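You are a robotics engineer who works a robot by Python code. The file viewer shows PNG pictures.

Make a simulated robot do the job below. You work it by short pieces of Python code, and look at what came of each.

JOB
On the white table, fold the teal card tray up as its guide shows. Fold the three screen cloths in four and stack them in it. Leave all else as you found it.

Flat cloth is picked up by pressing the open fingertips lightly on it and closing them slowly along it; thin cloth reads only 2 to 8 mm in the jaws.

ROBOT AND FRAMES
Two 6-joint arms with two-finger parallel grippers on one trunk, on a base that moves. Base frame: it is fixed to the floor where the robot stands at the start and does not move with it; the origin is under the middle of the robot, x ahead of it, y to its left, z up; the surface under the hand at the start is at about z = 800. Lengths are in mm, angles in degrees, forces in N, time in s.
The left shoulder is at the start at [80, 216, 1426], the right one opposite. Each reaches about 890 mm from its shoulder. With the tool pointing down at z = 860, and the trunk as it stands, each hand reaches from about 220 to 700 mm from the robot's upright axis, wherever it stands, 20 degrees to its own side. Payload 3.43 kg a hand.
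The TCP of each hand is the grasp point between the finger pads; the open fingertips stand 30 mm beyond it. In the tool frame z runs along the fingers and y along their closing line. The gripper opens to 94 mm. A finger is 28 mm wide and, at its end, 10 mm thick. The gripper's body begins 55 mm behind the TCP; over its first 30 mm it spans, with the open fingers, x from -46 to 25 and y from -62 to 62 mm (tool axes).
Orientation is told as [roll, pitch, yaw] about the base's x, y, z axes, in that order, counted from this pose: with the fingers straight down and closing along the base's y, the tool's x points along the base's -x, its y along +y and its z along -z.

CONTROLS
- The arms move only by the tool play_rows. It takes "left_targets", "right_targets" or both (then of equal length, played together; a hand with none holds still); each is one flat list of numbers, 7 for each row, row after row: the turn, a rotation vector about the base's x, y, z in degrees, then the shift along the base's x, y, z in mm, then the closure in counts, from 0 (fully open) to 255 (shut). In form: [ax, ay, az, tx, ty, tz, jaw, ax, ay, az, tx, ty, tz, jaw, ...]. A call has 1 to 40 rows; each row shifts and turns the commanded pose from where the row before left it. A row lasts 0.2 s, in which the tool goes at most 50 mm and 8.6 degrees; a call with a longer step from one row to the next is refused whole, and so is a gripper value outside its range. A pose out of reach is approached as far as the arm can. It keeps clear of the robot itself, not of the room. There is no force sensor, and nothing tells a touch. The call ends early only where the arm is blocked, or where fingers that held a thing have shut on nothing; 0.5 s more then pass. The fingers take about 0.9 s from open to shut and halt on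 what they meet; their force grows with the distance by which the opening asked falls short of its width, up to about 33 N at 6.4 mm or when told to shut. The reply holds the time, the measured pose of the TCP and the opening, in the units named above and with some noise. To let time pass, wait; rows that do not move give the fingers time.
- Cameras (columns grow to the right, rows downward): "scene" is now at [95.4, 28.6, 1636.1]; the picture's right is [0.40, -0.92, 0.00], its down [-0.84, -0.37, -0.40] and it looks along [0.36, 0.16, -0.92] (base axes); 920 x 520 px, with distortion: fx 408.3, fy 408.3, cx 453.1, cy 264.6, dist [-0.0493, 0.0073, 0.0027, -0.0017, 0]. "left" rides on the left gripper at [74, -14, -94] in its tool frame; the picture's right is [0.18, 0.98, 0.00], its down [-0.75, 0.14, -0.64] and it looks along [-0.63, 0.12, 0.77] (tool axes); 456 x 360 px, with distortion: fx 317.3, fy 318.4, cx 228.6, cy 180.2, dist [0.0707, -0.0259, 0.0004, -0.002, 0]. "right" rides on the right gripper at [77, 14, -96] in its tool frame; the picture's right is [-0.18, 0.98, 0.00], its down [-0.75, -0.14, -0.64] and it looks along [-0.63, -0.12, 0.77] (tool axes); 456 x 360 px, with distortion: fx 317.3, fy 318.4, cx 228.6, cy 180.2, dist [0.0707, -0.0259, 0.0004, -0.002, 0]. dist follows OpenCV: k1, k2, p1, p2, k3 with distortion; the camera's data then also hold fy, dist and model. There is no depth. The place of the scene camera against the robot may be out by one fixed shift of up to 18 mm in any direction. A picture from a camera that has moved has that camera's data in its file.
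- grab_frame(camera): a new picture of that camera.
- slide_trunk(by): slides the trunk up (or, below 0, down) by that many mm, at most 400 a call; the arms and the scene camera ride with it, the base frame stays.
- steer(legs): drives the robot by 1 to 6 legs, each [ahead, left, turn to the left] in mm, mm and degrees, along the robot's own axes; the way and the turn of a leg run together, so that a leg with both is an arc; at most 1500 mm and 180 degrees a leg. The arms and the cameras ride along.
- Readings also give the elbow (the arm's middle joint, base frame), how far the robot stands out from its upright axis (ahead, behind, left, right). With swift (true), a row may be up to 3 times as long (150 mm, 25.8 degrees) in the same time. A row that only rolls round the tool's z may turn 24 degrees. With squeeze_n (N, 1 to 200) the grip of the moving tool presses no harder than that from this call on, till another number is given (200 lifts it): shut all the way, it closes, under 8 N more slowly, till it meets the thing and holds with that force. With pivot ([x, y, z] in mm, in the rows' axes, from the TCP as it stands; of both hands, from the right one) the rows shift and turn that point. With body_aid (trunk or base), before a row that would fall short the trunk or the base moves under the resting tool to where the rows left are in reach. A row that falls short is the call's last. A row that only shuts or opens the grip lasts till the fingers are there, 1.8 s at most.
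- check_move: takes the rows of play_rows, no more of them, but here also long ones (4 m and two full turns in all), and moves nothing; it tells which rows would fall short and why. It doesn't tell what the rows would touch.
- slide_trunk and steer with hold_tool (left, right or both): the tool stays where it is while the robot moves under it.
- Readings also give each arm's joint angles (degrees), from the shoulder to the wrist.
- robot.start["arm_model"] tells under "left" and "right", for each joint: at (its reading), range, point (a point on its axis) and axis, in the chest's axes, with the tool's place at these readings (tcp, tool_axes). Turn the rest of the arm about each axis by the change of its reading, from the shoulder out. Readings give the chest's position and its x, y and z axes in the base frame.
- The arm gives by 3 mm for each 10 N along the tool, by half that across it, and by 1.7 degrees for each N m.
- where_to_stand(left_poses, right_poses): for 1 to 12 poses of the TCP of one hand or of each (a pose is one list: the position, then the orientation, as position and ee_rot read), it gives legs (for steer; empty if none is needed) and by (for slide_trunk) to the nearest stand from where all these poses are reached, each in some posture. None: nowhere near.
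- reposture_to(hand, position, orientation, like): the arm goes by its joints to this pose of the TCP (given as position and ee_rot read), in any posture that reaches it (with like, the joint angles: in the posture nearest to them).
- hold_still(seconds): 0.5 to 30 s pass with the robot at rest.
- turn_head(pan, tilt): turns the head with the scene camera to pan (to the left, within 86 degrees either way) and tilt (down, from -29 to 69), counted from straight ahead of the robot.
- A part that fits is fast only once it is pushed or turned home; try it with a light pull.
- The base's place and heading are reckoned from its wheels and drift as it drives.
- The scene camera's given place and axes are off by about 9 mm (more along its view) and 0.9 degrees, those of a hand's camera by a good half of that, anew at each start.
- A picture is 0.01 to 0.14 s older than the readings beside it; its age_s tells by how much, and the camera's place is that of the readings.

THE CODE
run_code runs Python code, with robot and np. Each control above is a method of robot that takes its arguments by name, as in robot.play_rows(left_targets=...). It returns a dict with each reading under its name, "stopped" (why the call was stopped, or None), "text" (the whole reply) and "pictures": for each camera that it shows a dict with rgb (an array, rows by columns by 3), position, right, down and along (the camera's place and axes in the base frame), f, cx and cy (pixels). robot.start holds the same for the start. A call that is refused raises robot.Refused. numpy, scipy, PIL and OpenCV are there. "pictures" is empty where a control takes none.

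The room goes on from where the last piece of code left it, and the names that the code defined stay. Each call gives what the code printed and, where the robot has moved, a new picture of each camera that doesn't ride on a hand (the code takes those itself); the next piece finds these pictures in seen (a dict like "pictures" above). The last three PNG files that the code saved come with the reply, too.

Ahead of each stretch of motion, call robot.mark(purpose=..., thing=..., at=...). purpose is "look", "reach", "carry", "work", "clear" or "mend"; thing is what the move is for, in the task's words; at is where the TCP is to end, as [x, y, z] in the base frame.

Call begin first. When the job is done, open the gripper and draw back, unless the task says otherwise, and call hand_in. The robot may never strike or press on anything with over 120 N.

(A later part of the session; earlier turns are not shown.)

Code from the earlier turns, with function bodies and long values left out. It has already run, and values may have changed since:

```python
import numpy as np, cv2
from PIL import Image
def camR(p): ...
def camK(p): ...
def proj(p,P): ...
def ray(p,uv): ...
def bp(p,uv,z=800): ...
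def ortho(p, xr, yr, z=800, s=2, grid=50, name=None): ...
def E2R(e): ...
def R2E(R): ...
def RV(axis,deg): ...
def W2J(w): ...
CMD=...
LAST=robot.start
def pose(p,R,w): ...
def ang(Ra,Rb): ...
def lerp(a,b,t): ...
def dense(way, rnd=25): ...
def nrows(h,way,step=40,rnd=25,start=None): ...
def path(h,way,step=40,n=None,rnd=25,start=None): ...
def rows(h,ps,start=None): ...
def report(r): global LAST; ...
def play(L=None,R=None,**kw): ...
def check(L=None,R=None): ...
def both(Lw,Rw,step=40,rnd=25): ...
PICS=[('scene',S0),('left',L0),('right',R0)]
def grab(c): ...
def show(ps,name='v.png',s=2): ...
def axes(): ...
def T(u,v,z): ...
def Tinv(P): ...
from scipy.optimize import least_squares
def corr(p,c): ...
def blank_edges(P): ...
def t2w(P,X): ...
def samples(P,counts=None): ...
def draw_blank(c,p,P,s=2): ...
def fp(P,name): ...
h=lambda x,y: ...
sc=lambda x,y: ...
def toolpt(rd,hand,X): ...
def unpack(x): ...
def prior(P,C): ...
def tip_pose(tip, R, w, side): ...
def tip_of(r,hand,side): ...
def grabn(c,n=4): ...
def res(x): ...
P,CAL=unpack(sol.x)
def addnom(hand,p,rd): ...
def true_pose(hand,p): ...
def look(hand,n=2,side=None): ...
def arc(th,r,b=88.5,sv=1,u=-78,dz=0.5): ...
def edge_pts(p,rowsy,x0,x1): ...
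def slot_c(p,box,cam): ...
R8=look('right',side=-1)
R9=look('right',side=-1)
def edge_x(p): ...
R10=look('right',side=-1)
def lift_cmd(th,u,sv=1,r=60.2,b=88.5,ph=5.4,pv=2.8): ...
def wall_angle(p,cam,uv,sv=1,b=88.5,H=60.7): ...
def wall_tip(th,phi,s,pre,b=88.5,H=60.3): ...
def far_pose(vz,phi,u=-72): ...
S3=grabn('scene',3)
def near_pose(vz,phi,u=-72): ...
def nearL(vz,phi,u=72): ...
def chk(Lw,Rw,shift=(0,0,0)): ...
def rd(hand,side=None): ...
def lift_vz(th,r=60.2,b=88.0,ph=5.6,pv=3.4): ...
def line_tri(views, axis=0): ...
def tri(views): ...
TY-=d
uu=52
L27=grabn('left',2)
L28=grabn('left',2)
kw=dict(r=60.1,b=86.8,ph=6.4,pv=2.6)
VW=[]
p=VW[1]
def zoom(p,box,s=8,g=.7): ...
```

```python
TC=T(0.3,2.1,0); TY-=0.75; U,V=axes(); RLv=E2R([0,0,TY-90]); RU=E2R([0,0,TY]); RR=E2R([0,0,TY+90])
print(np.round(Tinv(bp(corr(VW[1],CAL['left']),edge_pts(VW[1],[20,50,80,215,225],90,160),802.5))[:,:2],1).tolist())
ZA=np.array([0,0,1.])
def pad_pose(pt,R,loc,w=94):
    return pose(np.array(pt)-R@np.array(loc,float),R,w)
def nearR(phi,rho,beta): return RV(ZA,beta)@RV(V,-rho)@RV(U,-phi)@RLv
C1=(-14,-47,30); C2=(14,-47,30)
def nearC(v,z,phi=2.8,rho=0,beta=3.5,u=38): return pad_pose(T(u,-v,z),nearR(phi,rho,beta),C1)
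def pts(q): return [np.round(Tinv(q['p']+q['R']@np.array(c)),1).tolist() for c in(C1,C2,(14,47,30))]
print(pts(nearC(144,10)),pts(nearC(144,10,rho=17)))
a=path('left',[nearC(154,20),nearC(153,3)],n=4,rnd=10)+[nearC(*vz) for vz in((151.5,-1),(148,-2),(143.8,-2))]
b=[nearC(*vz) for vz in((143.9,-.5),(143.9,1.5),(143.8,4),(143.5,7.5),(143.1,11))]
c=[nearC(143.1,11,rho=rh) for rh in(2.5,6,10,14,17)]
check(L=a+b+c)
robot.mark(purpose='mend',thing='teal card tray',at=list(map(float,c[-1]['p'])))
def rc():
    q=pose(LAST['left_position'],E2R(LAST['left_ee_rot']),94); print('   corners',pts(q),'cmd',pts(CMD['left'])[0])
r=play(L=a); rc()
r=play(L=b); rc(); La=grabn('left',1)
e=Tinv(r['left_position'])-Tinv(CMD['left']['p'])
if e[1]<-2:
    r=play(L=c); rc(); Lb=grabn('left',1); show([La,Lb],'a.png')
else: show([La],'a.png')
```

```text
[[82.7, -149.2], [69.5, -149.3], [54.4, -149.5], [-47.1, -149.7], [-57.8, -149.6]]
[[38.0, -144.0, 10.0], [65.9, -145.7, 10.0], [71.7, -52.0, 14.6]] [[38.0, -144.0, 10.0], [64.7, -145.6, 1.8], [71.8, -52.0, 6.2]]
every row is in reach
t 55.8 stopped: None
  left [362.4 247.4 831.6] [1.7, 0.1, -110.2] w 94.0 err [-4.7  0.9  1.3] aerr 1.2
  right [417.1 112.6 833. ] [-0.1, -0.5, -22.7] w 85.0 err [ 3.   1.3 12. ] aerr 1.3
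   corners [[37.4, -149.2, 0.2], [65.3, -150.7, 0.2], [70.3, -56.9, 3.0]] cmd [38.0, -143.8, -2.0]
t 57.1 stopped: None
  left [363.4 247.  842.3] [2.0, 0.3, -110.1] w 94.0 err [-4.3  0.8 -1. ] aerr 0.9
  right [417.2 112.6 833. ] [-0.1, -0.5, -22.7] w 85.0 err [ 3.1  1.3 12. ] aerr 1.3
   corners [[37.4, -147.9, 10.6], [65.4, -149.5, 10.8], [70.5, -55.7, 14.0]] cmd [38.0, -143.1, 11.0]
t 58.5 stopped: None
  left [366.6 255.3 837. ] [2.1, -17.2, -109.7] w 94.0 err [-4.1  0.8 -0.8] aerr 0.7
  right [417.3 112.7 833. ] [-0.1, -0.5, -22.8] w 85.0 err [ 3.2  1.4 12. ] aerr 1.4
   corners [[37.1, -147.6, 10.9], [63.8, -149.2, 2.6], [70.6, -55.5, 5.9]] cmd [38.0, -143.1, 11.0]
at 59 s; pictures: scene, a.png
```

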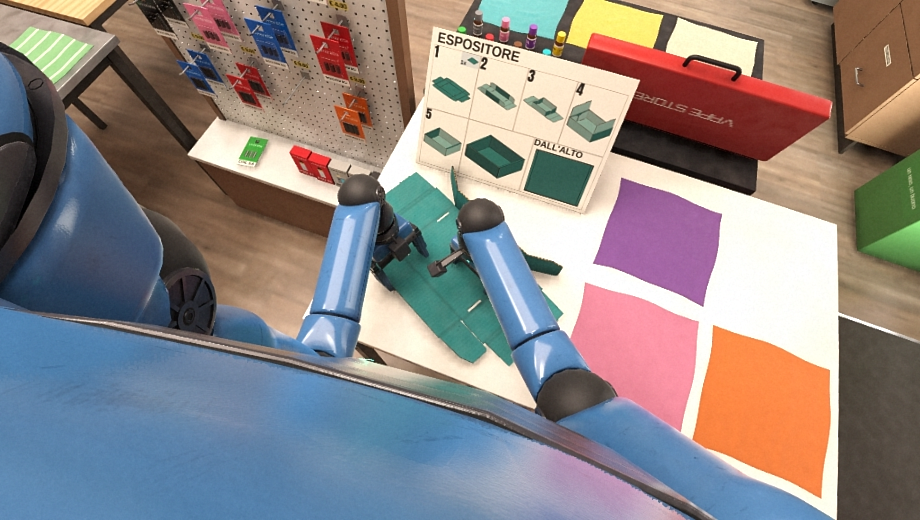

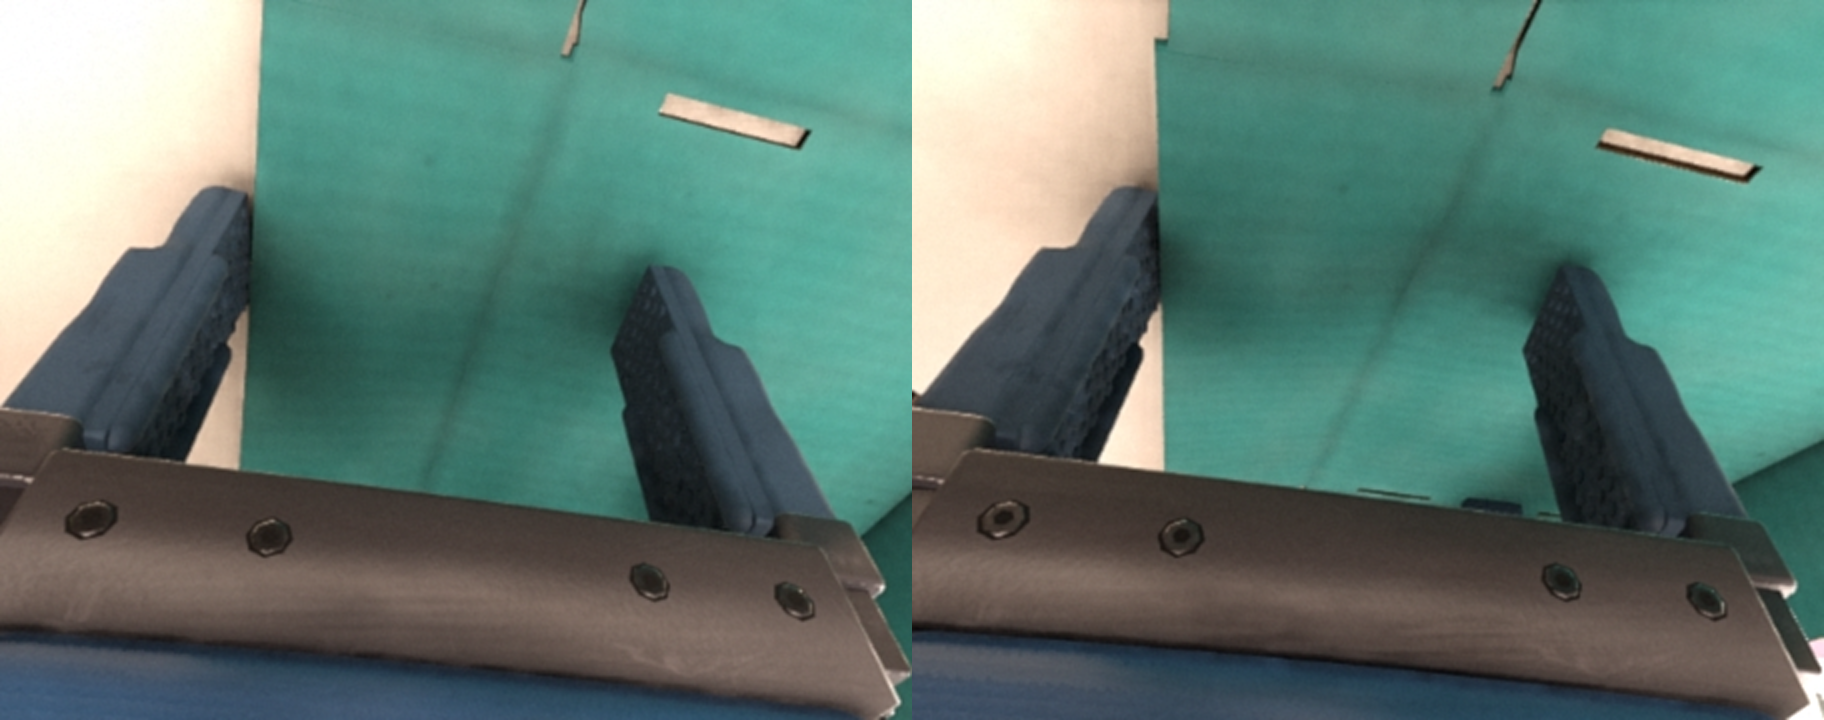

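```python
def nearD(th,phi,s,pre,rho=0,beta=0,u=66.5,b=88.6,H=60.3):
    t=np.radians(th); d=np.array([np.cos(t),np.sin(t)]);n=np.array([-np.sin(t),np.cos(t)]);o=np.array([b,1.5])
    if th+phi<=90: c=o+(H-pre)*d-n; loc=(14,-47,30-s)
    else: c=o+(H-s)*d-n; loc=C2
    return pad_pose(T(u,-c[0],c[1]),nearR(phi,rho,beta),loc)
d1=[nearC(143.1,11,rho=17,beta=1.5),nearD(11,4,8.4,4.8,17,-1.5,u=67.2),nearD(13,7,8.4,4.8,17,-2,u=67.2)]
d1+=[nearD(th,ph,s,pre,rho,be,u=67.2) for th,ph,s,pre,rho,be in((17,11,8.4,4.6,16,-2),(22,16,8.4,4.2,13,-2),(28,21,8.4,3.6,9,-2),(35,25,8.4,2.6,5,-1),(43,27,8.6,1.2,2,0),(52,27,11,0,0,0))]
d2=[nearD(th,ph,s,0,u=67.2) for th,ph,s in((64,26,13,),(78,20,13),(94,14,12),(110,9,12),(125,6,12),(138,4,12),(146,4,12))]
print([pts(q)[:2] for q in d1[:4]])
c_=check(L=d1+d2)
robot.mark(purpose='work',thing='teal card tray',at=list(map(float,d2[-1]['p'])))
r=play(L=d1); rc(); La=grabn('left',1); show([La],'a.png')
```

```text
[[[38.0, -143.1, 11.0], [64.8, -143.8, 2.8]], [[38.0, -143.5, 11.3], [64.7, -142.7, 3.1]], [[38.0, -142.9, 13.2], [64.7, -142.0, 5.0]], [[38.0, -141.6, 16.6], [64.9, -140.6, 8.9]]]
every row is in reach
t 60.7 stopped: None
  left [369.1 243.  885.9] [26.3, -0.1, -113.4] w 94.0 err [-2.9  0.3 -0.8] aerr 0.7
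  right [417.8 112.9 833. ] [-0.1, -0.5, -22.9] w 85.0 err [ 3.7  1.6 12. ] aerr 1.4
   corners [[38.3, -124.9, 38.2], [66.3, -124.8, 38.2], [66.2, -40.6, 79.8]] cmd [39.2, -121.5, 38.6]
at 61 s; pictures: scene, a.png
```

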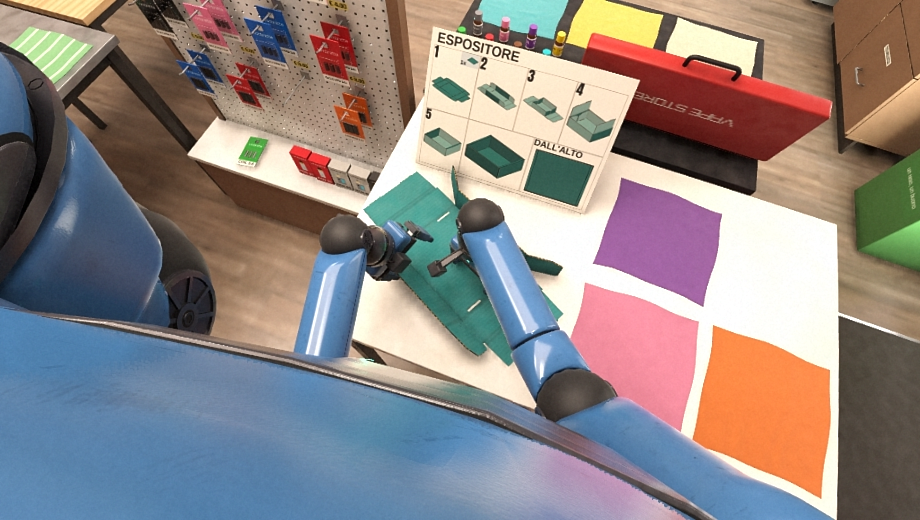

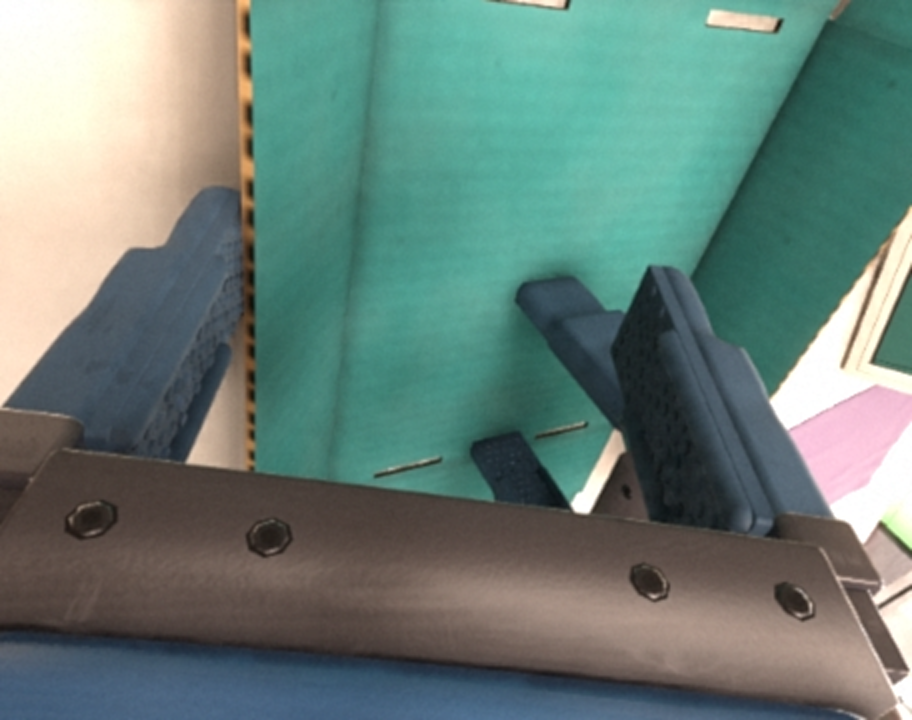

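```python
d2=[nearD(th,ph,s,0,u=67.2,b=87.2) for th,ph,s in((64,26,13,),(78,20,13),(94,14,12),(110,9,12),(125,6,12),(138,4,12),(147,4,12))]
r=play(L=d2); rc(); La=grabn('left',1); show([La],'a.png')
```

```text
t 62.5 stopped: None
  left [452.9 206.9 864.9] [3.0, 0.0, -113.3] w 94.0 err [-2.5  0.1  3. ] aerr 1.0
  right [417.7 113.  833. ] [0.0, -0.5, -22.9] w 85.0 err [ 3.6  1.7 12. ] aerr 1.5
   corners [[38.3, -50.2, 32.5], [66.3, -50.1, 32.5], [66.2, 43.7, 37.4]] cmd [39.2, -47.2, 28.6]
at 63 s; pictures: scene, a.png
```

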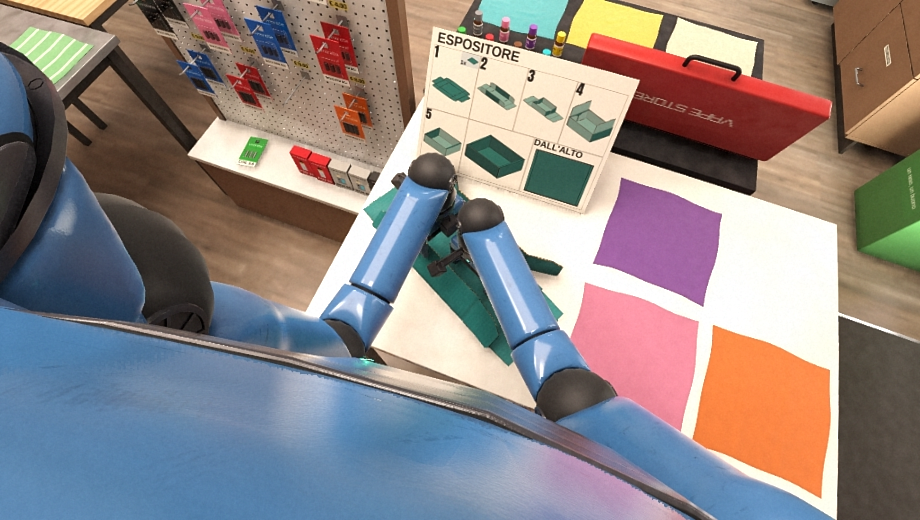

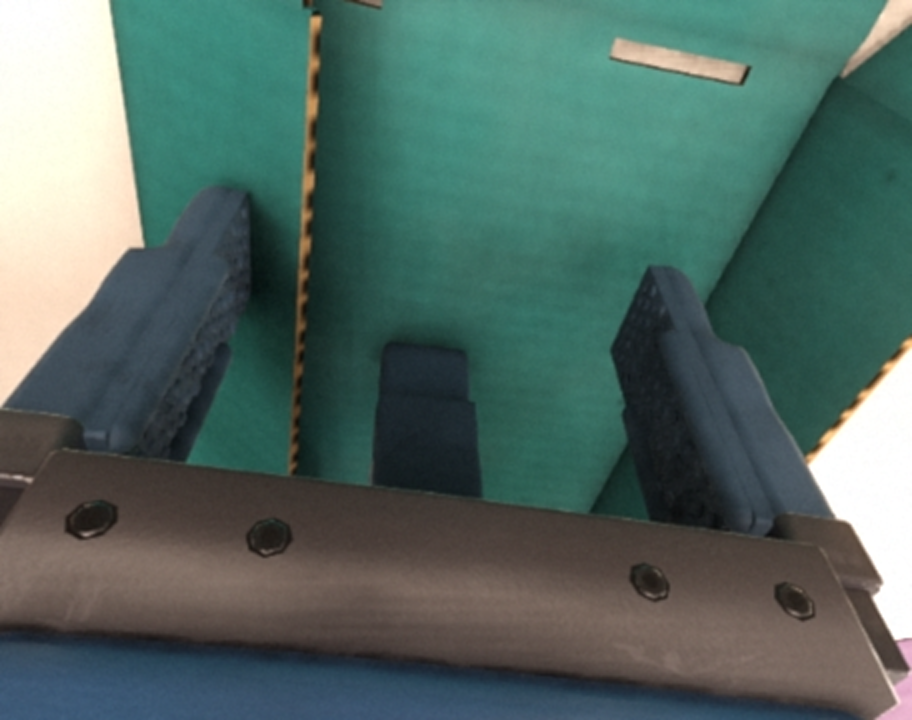

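```python
print(wall_angle(La,'left',[h(315,20),h(293,470)],sv=-1,b=87.2))
for th in (152,156,159.5):
    r=play(L=[nearD(th,4,12,0,u=67.2,b=87.2)]); rc()
    ez=r['left_position'][2]-CMD['left']['p'][2]
    if ez>4.6: break
La=grabn('left',1); show([La],'a.png')
```

```text
[[(146.4, 101.9), (-134.0, 82.1)], [(145.1, -26.5), (-131.9, -125.1)]]
t 63.8 stopped: None
  left [454.8 206.  862.5] [2.8, 0.0, -113.4] w 94.0 err [-2.7  0.   4.2] aerr 1.2
  right [417.7 113.  833. ] [0.0, -0.6, -22.9] w 85.0 err [ 3.6  1.7 12. ] aerr 1.5
   corners [[38.3, -48.2, 30.2], [66.3, -48.1, 30.2], [66.0, 45.8, 34.8]] cmd [39.2, -45.0, 25.1]
t 64.5 stopped: None
  left [456.1 205.4 860.6] [2.6, 0.0, -113.4] w 94.0 err [-2.8  0.   5.3] aerr 1.4
  right [417.7 113.  833. ] [0.0, -0.6, -22.9] w 85.0 err [ 3.6  1.7 12. ] aerr 1.5
   corners [[38.3, -46.9, 28.5], [66.3, -46.8, 28.5], [66.0, 47.1, 32.8]] cmd [39.2, -43.5, 22.1]
at 65 s; pictures: scene, a.png
```

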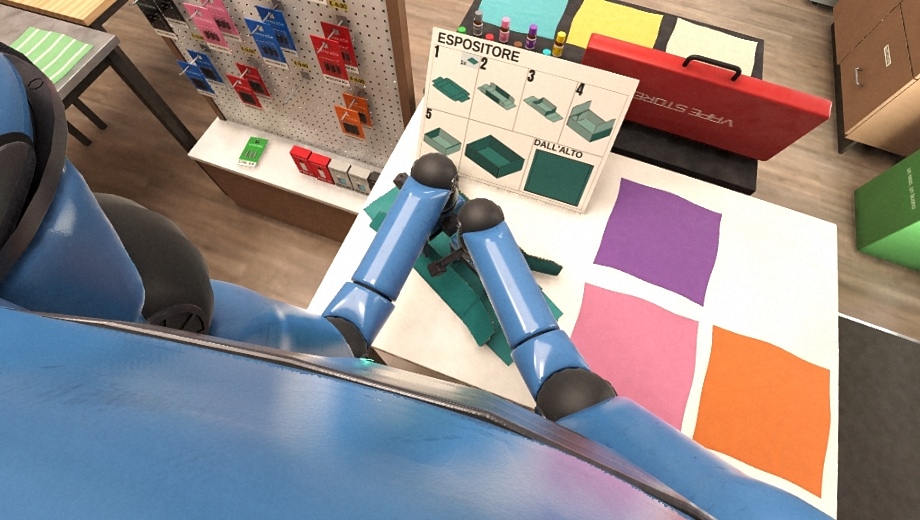

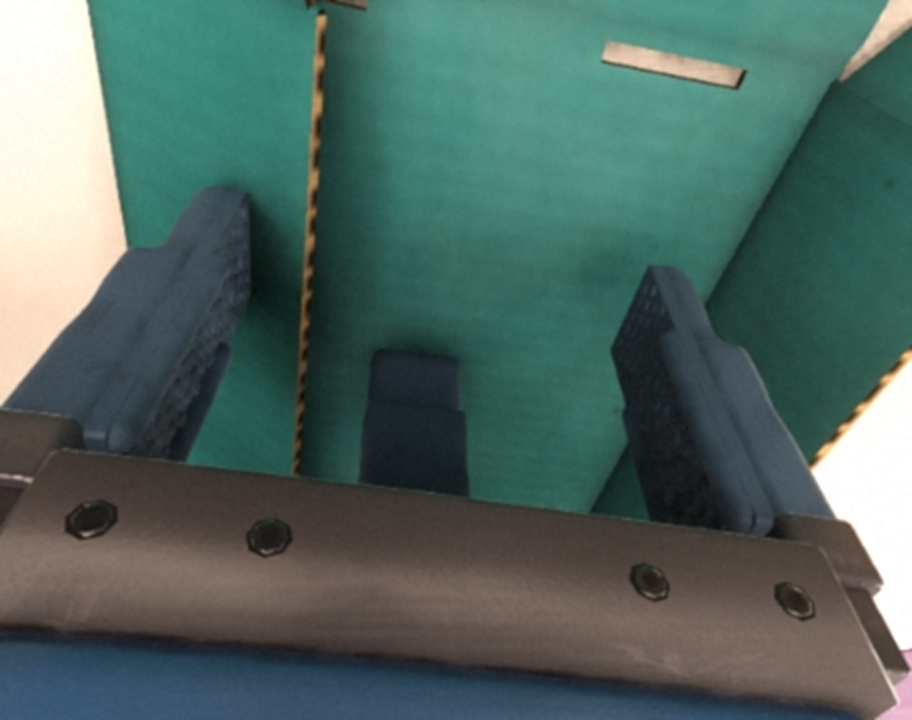

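```python
Rr=grabn('right',1)
a1=slot_c(Rr,(45,3,120,108),'right'); b1=slot_c(La,(292,12,382,52),'left'); print(a1,b1)
def pusherL(u,v,z,w=0,yaw=-90): return pose(T(u,v,z+30),E2R([0,0,TY+yaw]),w)
rel=[nearL(vz,3,53) for vz in((47,30),(57,43),(74,53),(94,57))]
rel+=path('left',[nearL((110,74),1,60),pusherL(120,-115,78,30),pusherL(156,-132,66,0),pusherL(156,-132,35,0)],step=34,start=rel[-1])
Rq=pose(CMD['right']['p']+[0,0,5],CMD['right']['R'],84)
c_=check(rel,[Rq])
robot.mark(purpose='reach',thing='teal card tray',at=list(map(float,rel[-1]['p'])))
r=play(rel,[CMD['right']]*4+[Rq]); La=grabn('left',1); show([La],'a.png')
```

```text
code14:4: RuntimeWarning: invalid value encountered in divide
  w=np.clip(g-np.median(g)-.1,0,None); w=np.clip(w/ w.max()*1.5,0,1)
[nan nan] [100.13  47.36]
every row is in reach
t 67.6 stopped: None
  left [377.3 352.3 864.9] [0.0, 0.0, -113.4] w 0.0 err [ 0.3 -0.1 -0.1] aerr 0.1
  right [417.2 112.8 833. ] [-0.1, -0.3, -22.7] w 85.0 err [3.1 1.5 7. ] aerr 1.2
at 68 s; pictures: scene, a.png
```

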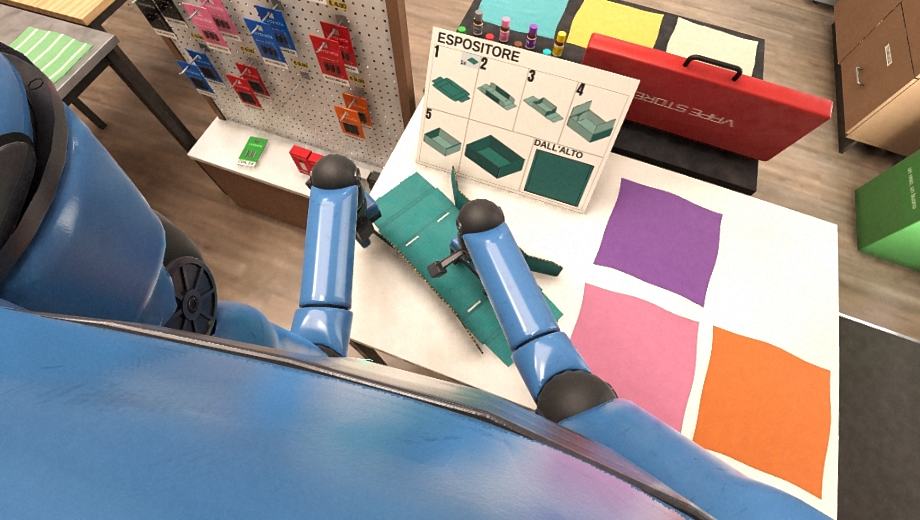

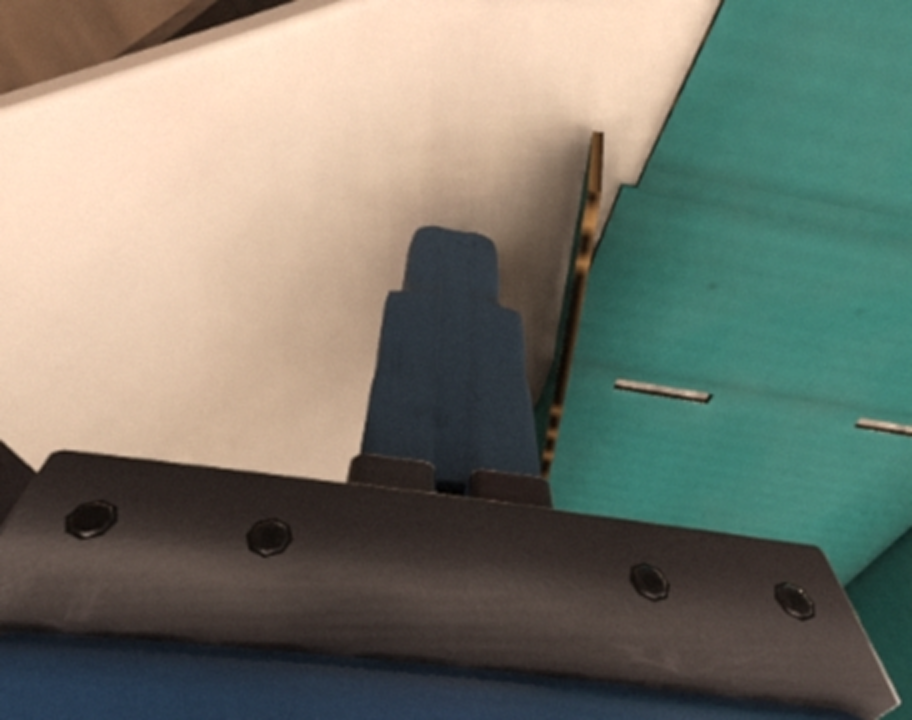

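```python
Ss=grabn('scene',3)
def sl(p,cam,uvs): return np.round(Tinv(bp(corr(p,CAL[cam]),uvs,802.3))[:,:2],1).tolist()
print(sl(La,'left',[h(617,384),h(711,398),h(859,424),h(636,186),h(621,186)]))
print(wall_angle(La,'left',[h(552,440),h(556,410),h(582,270)],sv=-1,b=87.2))
Image.fromarray(Ss['rgb']).crop((330,150,610,380)).resize((1400,1150),Image.LANCZOS).save('c.png')
show([grabn('right',1)],'a.png')
```

```text
[[101.1, -61.1], [101.3, -26.2], [99.7, 31.2], [172.3, -81.8], [171.6, -85.9]]
[[(78.1, 129.3), (-122.6, 16.6)], [(76.3, 139.1), (-119.0, 35.4)], [(70.9, 176.5), (-107.9, 110.6)]]
at 68 s; pictures: c.png, a.png
```

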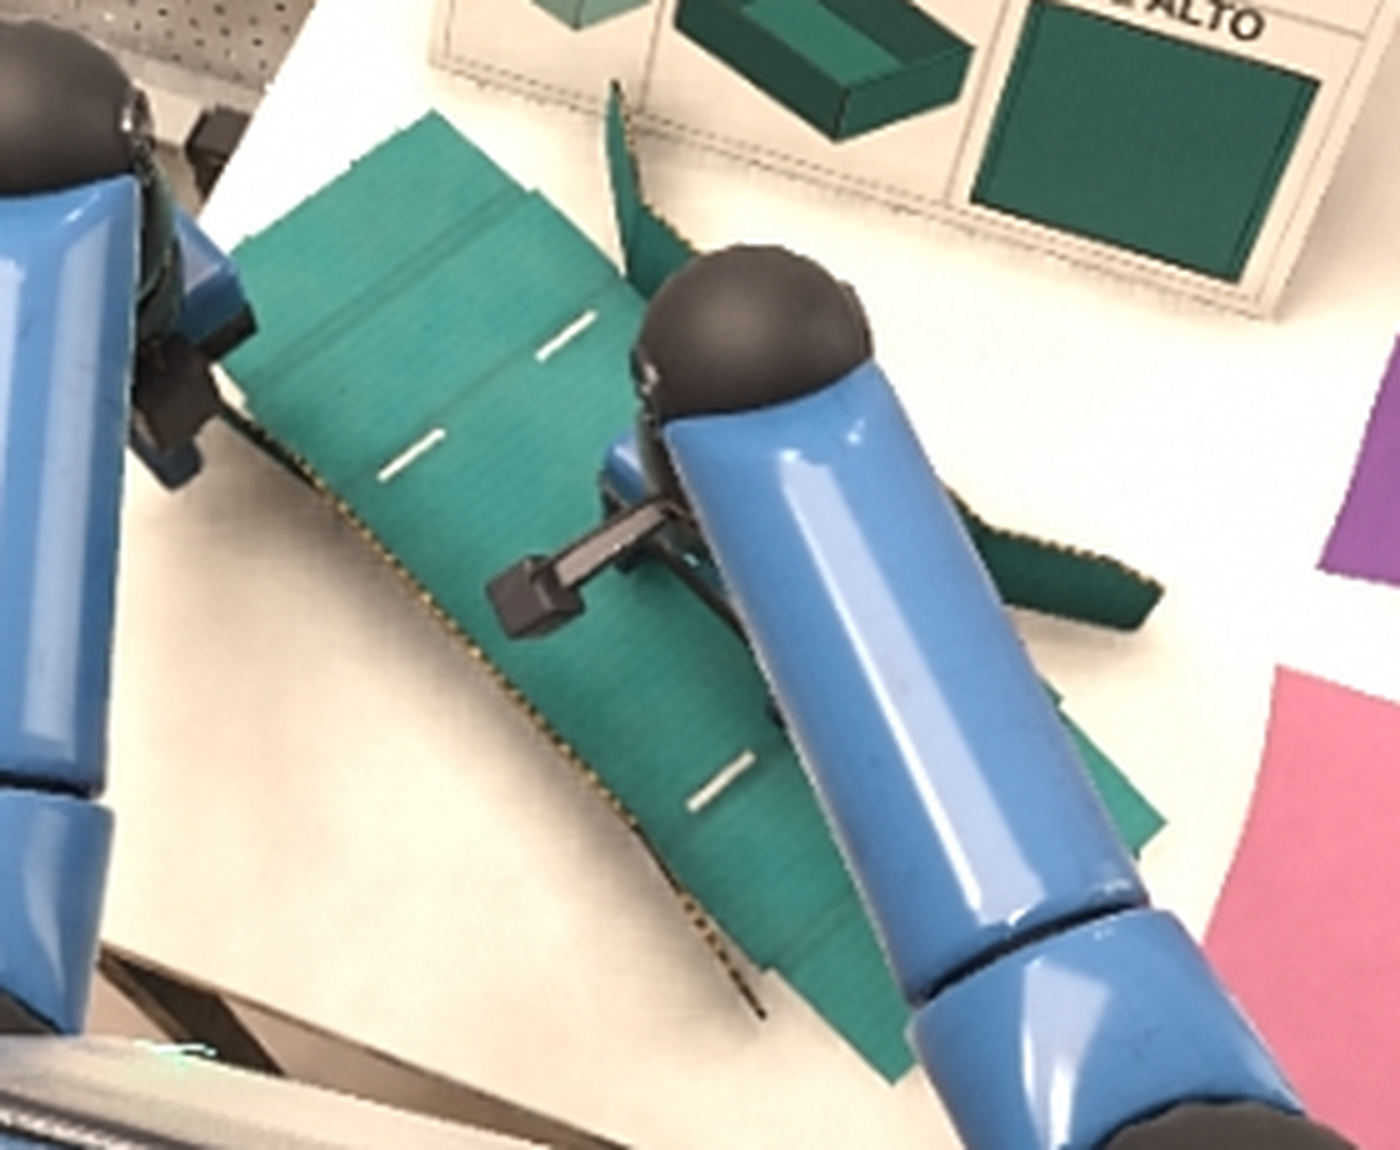

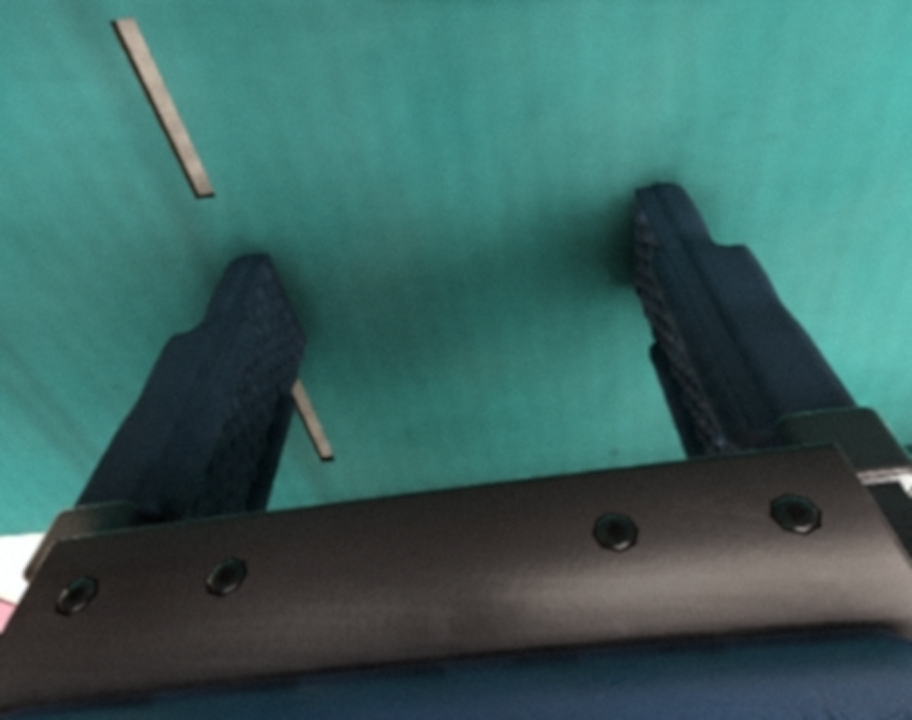

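```python
q=corr(Ss,CAL['scene'])
def sbp(uv,z): return np.round(Tinv(bp(q,[sc(*uv)],800+z))[0],1)
for nm,uv,z in(('FL tip top',(616,84),42),('FL root top',(645,205),60),('FL root bot',(628,275),3),('FR tip top',(1163,590),42),('FR tip bot',(1137,630),5),('FR root top',(982,526),60),('NR tip',(764,1018),42),('N top',(640,830),61),('N top',(340,503),61)): print(nm,sbp(uv,z))
S_=[sbp(uv,2.3) for uv in((594,315),(538,357),(443,433),(381,478),(752,757),(691,809))]; print(S_)
Rr=PICS[-1][1]; print(sl(Rr,'right',[h(123,20),h(205,196),h(328,460)]))
```

```text
FL tip top [169.6 139.   42. ]
FL root top [103.3  95.6  60. ]
FL root bot [106.7  89.9   3. ]
FR tip top [-171.8  137.4   42. ]
FR tip bot [-172.9  133.5    5. ]
FR root top [-104.1   93.7   60. ]
NR tip [-187.4 -109.5   42. ]
N top [-104.7  -98.5   61. ]
N top [ 80.2 -96.3  61. ]
[array([101.7,  63.9,   2.3]), array([102.4,  30. ,   2.3]), array([101.7, -27.5,   2.3]), array([103.1, -62.6,   2.3]), array([-101.7,  -29.8,    2.3]), array([-101. ,  -64.4,    2.3])]
[[-99.5, -63.6], [-100.1, -28.5], [-100.7, 62.4]]
at 68 s; pictures: none, as the robot has not moved
```

```python
TC=T(0,0.4,0); TY-=0.6; U,V=axes(); RLv=E2R([0,0,TY-90]); RU=E2R([0,0,TY]); RR=E2R([0,0,TY+90])
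def ear_uv(su,sv,al,r=50,vh=92,hu=14,hv=12,m=1):
    a=np.radians(al); e=np.array([su*np.cos(a),-sv*np.sin(a)]); n=np.array([su*np.sin(a),sv*np.cos(a)])
    return np.array([su*106,sv*vh])+r*e+(hu*abs(n[0])+hv*abs(n[1])+m)*n
e1=[pusherL(*ear_uv(1,-1,al),z) for al,z in((-12,29),(4,24),(26,20),(50,17),(74,15),(98,15),(120,15),(137,15),(146,15))]
print([np.round(Tinv(x['p']),0).tolist() for x in e1])
c_=check(e1)
if 'every' in c_['text']:
    robot.mark(purpose='work',thing='teal card tray',at=list(map(float,e1[-1]['p'])))
    r=play(e1); rd('left'); La=grabn('left',1); show([La],'a.png')
```

```text
[[152.0, -118.0, 59.0], [157.0, -102.0, 54.0], [159.0, -86.0, 50.0], [153.0, -66.0, 47.0], [137.0, -49.0, 45.0], [115.0, -40.0, 45.0], [98.0, -39.0, 45.0], [83.0, -44.0, 45.0], [75.0, -48.0, 45.0]]
every row is in reach
time: 69.4
left_position: [451.8, 289.3, 847.2]
left_ee_rot: [0.0, 1.3, -113.6]
left_width: 0.0
left_joint angles: [10.7, 3.0, 0.0, 91.4, -1.0, -93.5, -124.4]
left_elbow: [135.0, 226.0, 1066.0]
right_position: [417.9, 108.0, 833.7]
right_ee_rot: [0.4, -0.3, -22.8]
right_width: 85.0
right_joint angles: [-44.0, 18.6, 0.0, 68.3, -0.2, -86.3, 66.7]
right_elbow: [188.0, -111.0, 1094.0]
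left joints allow a turn about the tool's z of: [40.0, -290.0]
trunk travel left (down, up): [-758.0, 82.0]
robot x, y, heading: [-2.7, 2.2, -0.2]
stands out: [500.0, 330.0, 390.0, 310.0]
chest position: [1.6, -0.0, 1425.4]
chest axes: [[1.0, -0.0005, -0.0012], [0.0005, 1.0, -0.0001], [0.0012, 0.0001, 1.0]]
head pan, tilt: [23.6, 66.6]
stopped in row 8 (right hand): the arm was blocked; the commanded pose is now the measured one
t 69.4 stopped: stopped in row 8 (right hand): the arm was blocked; the commanded pose is now the measured one
  left [451.8 289.3 847.2] [0.0, 1.3, -113.6] w 0.0 err [28.7 44.2  2.2] aerr 1.3
  right [417.9 108.  833.7] [0.4, -0.3, -22.8] w 85.0 err [ 3.8 -3.3  7.7] aerr 1.7
left read tcp [127.1 -40.1  47.2] err [52.1  8.4  2.2]
at 70 s; pictures: scene, a.png
```

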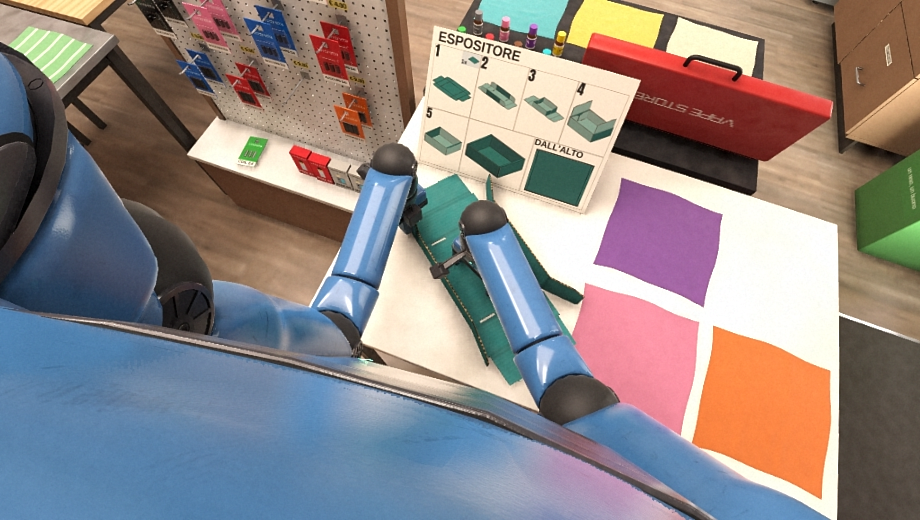

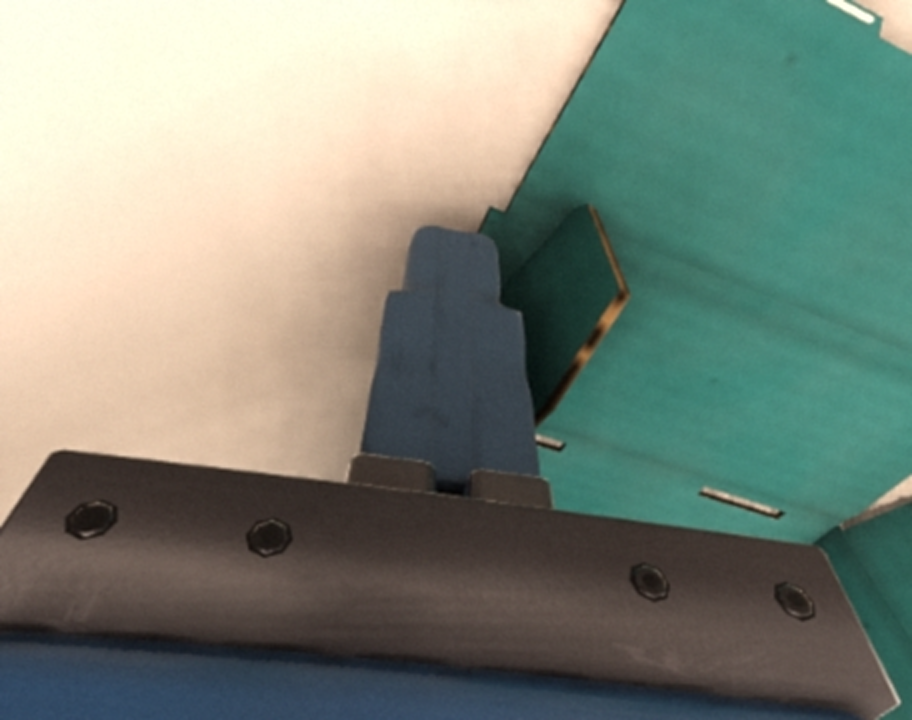

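```python
def sync():
    for hd in('left','right'): CMD[hd]=pose(LAST[hd+'_position'],E2R(LAST[hd+'_ee_rot']),CMD[hd]['w'])
sync()
Ss=grabn('scene',3); Rr=grabn('right',2)
Image.fromarray(Ss['rgb']).crop((360,140,640,400)).resize((1400,1300),Image.LANCZOS).save('c.png')
d=np.abs(Ss['rgb'].astype(int)-S3['rgb'].astype(int)).sum(2); Image.fromarray(np.clip(d,0,255).astype(np.uint8)).resize((1840,1040)).save('d.png')
show([Rr],'a.png')
```

```text
at 70 s; pictures: c.png, d.png, a.png
```

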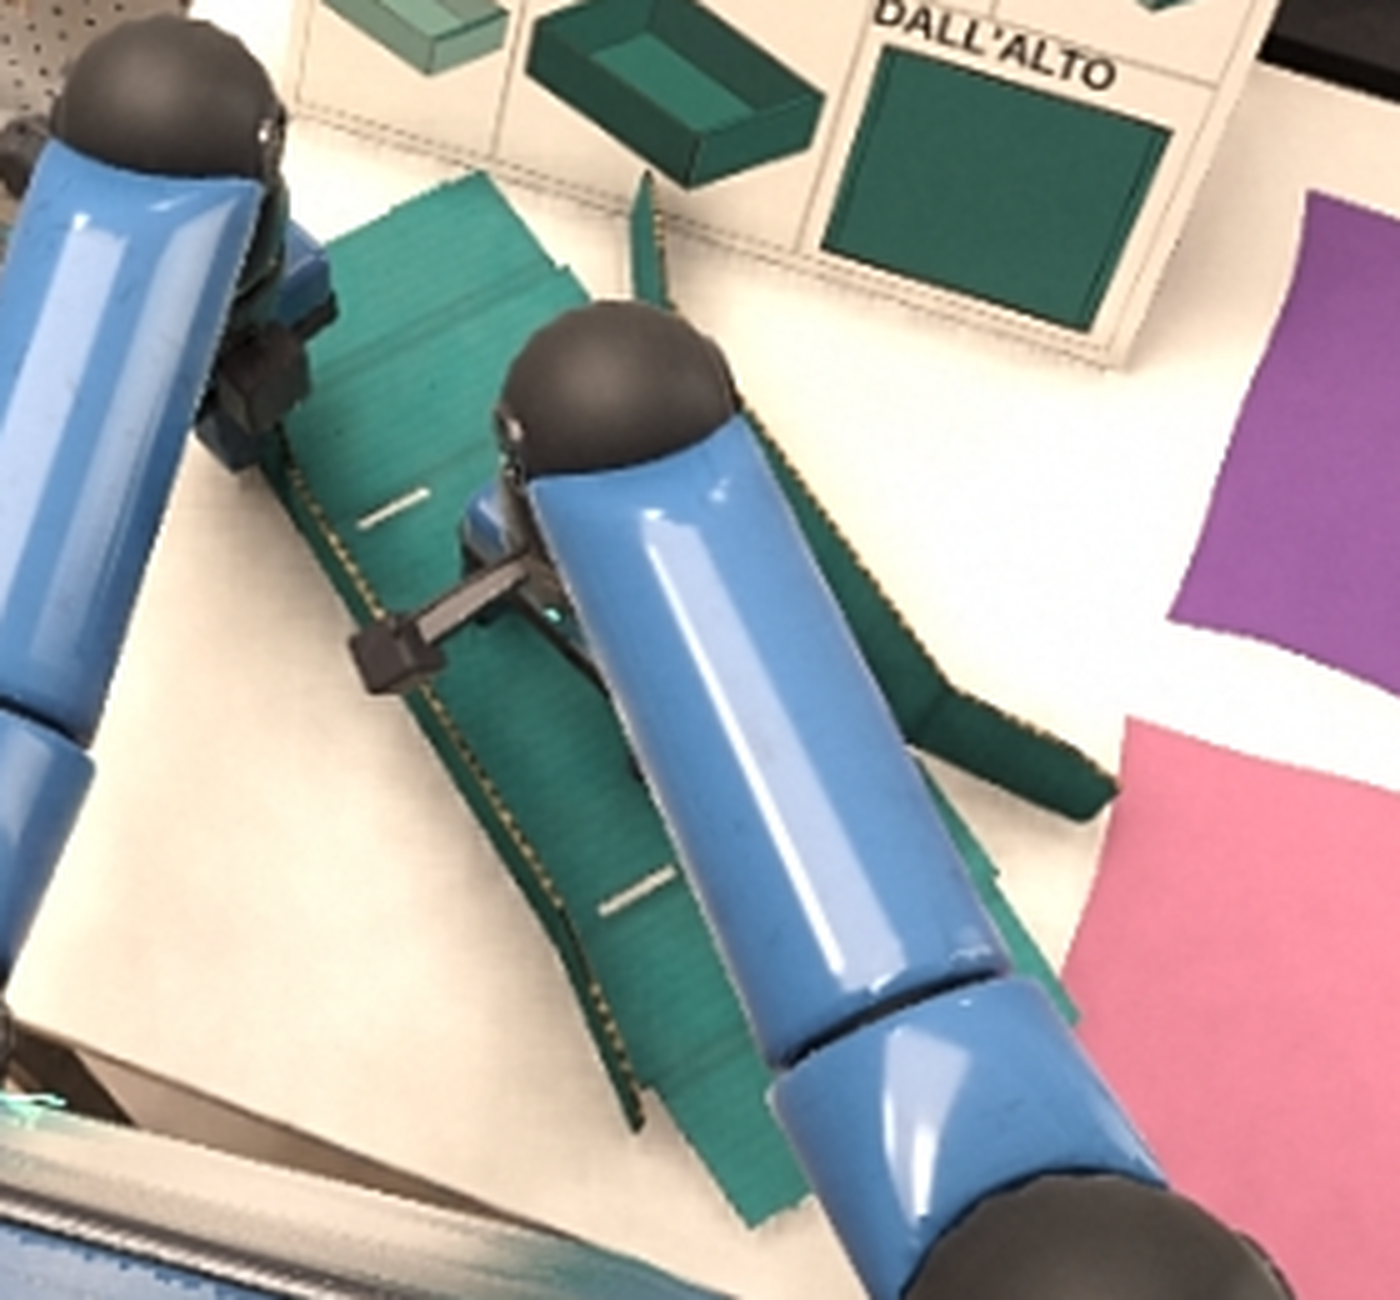

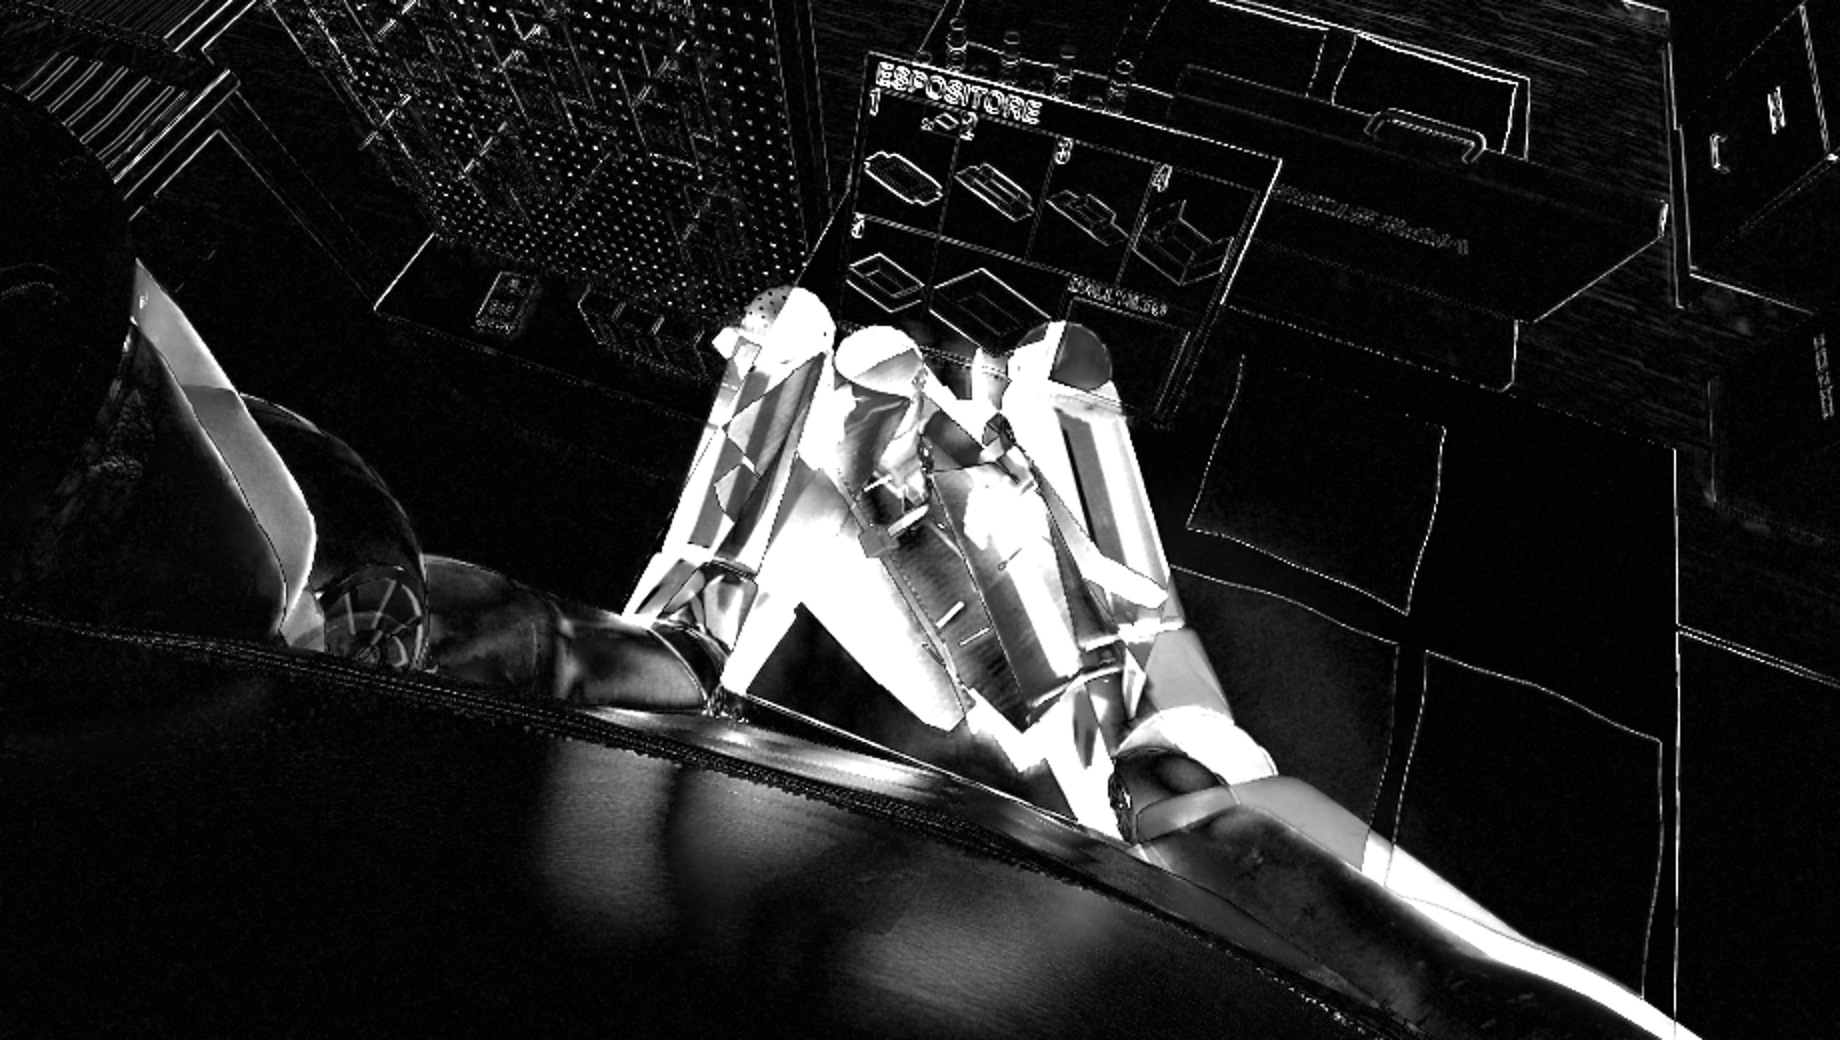

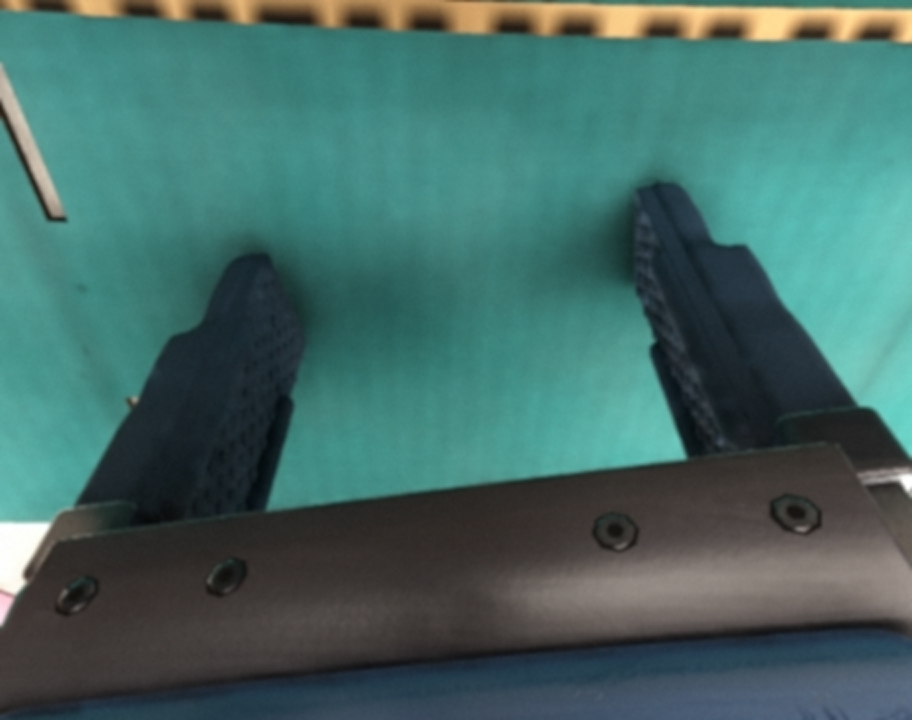

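```python
def fit_frame(pairs):
    # pairs: (world xy, tray uv)
    Wp=np.array([a[:2] for a,_ in pairs]); X=np.array([b for _,b in pairs],float)
    def f(x):
        a=np.radians(x[2]); return (x[:2]+X[:,:1]*[-np.sin(a),np.cos(a)]+X[:,1:]*[np.cos(a),np.sin(a)]-Wp).ravel()
    s=least_squares(f,[TC[0],TC[1],TY]); return s.x,np.round(s.fun,1)
def set_frame(x):
    global TC,TY,U,V,RLv,RU,RR
    TC=np.array([x[0],x[1],800.]); TY=float(x[2]); U,V=axes(); RLv=E2R([0,0,TY-90]); RU=E2R([0,0,TY]); RR=E2R([0,0,TY+90])
def wp(p,cam,uv,z=2.3): return bp(corr(p,CAL[cam]),[uv],800+z)[0]
s2=lambda x,y:(360+(x+.5)/5-.5,140+(y+.5)/5-.5)
x,e=fit_frame([(wp(Ss,'scene',s2(428,492)),(101.5,-28.2)),(wp(Ss,'scene',s2(361,526)),(101.5,-63.5)),(wp(Ss,'scene',s2(602,913)),(-101.5,-63.5)),(wp(Ss,'scene',s2(486,170)),(238.5,80.6)),(wp(Ss,'scene',s2(752,1228)),(-238.5,-80.6)),
 (wp(La,'left',h(701,490)),(101.5,28.2)),(wp(La,'left',h(782,514)),(101.5,63.5)),(wp(La,'left',h(565,446)),(101.5,-28.2)),(wp(Rr,'right',h(56,220)),(-101.5,-28.2))])
print(x,e); set_frame(x)
print('L',np.round(Tinv(LAST['left_position']),1),'R',np.round(Tinv(LAST['right_position']),1))
for uv in((-238,80),(-238,0),(-238,-80),(238,80),(238,0)): print(uv,np.round(T(*uv,0)[:2]))
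print('near wall',wall_angle(Ss,'scene',[s2(558,905),s2(470,762),s2(350,566)],sv=-1),'far',wall_angle(Ss,'scene',[s2(948,682),s2(800,475)]))
print('ear tip',np.round(Tinv(wp(La,'left',h(590,205),4)),1),np.round(Tinv(wp(La,'left',h(627,293),42)),1))
print('pink',[np.round(wp(Ss,'scene',s2(*uv),1)) for uv in((1128,716),(1065,975))])
```

```text
[438.46535427 104.8959775  -35.06633018] [ 0.5 -0.2 -0.5  0.1  0.8  0.6 -1.6  1.6 -0.3  1.1  0.9 -0.5  0.7 -1.
 -0.1 -1.1 -0.5 -0.6]
L [158.6 -95.   47.2] R [ -9.3 -18.6  33.7]
(-238, 80) [ 367. -136.]
(-238, 0) [302. -90.]
(-238, -80) [236. -44.]
(238, 80) [641. 254.]
(238, 0) [575. 300.]
near wall [[(89.5, -102.6), (-110.6, -78.9)], [(89.7, -35.9), (-110.9, -1.9)], [(90.3, 61.7), (-111.5, 110.7)]] far [[(84.1, -103.6), (-37.8, -84.0)], [(83.5, 3.8), (-37.1, 36.9)]]
ear tip [183.3 -66.    4. ] [182.6 -63.7  42. ]
pink [array([ 503., -116.,  801.]), array([ 383., -126.,  801.])]
at 70 s; pictures: none, as the robot has not moved
```

```python
old=(TC.copy(),TY); new=(np.array([410.,196,800]),0.)
def carry(q,t):
    a=(new[1]-old[1])*t; c=old[0]+(new[0]-old[0])*t; M=RV(ZA,a) if abs(a)>1e-9 else np.eye(3)
    return pose(c+M@(q['p']-old[0]),M@q['R'],q['w'])
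Rp=pose([*CMD['right']['p'][:2],829.3],E2R([0,0,LAST['right_ee_rot'][2]]),84)
Lw=[pusherL(160,-112,25,0,yaw=-79),pusherL(160,-125,80,0,yaw=-85),pose([290,350,905],E2R([0,0,-90]),0)]
L=path('left',Lw,n=14,rnd=20)
ts=(1-np.cos(np.linspace(0,np.pi,11)[1:]))/2
R=[Rp]*4+[carry(Rp,t) for t in ts]
c_=check(L,R)
if 'every' in c_['text']:
    robot.mark(purpose='mend',thing='teal card tray',at=list(map(float,R[-1]['p'])))
    r=play(L,R); La=grabn('left',1); Rr=grabn('right',1); show([La,Rr],'a.png')
```

```text
every row is in reach
t 73.2 stopped: None
  left [288.2 349.5 906.1] [0.0, -0.1, -89.9] w 0.0 err [-1.8 -0.5  1.1] aerr 0.1
  right [390.6 186.5 833.1] [0.0, -0.1, 12.0] w 85.0 err [-0.8 -0.2  3.8] aerr 0.3
at 73 s; pictures: scene, a.png
```

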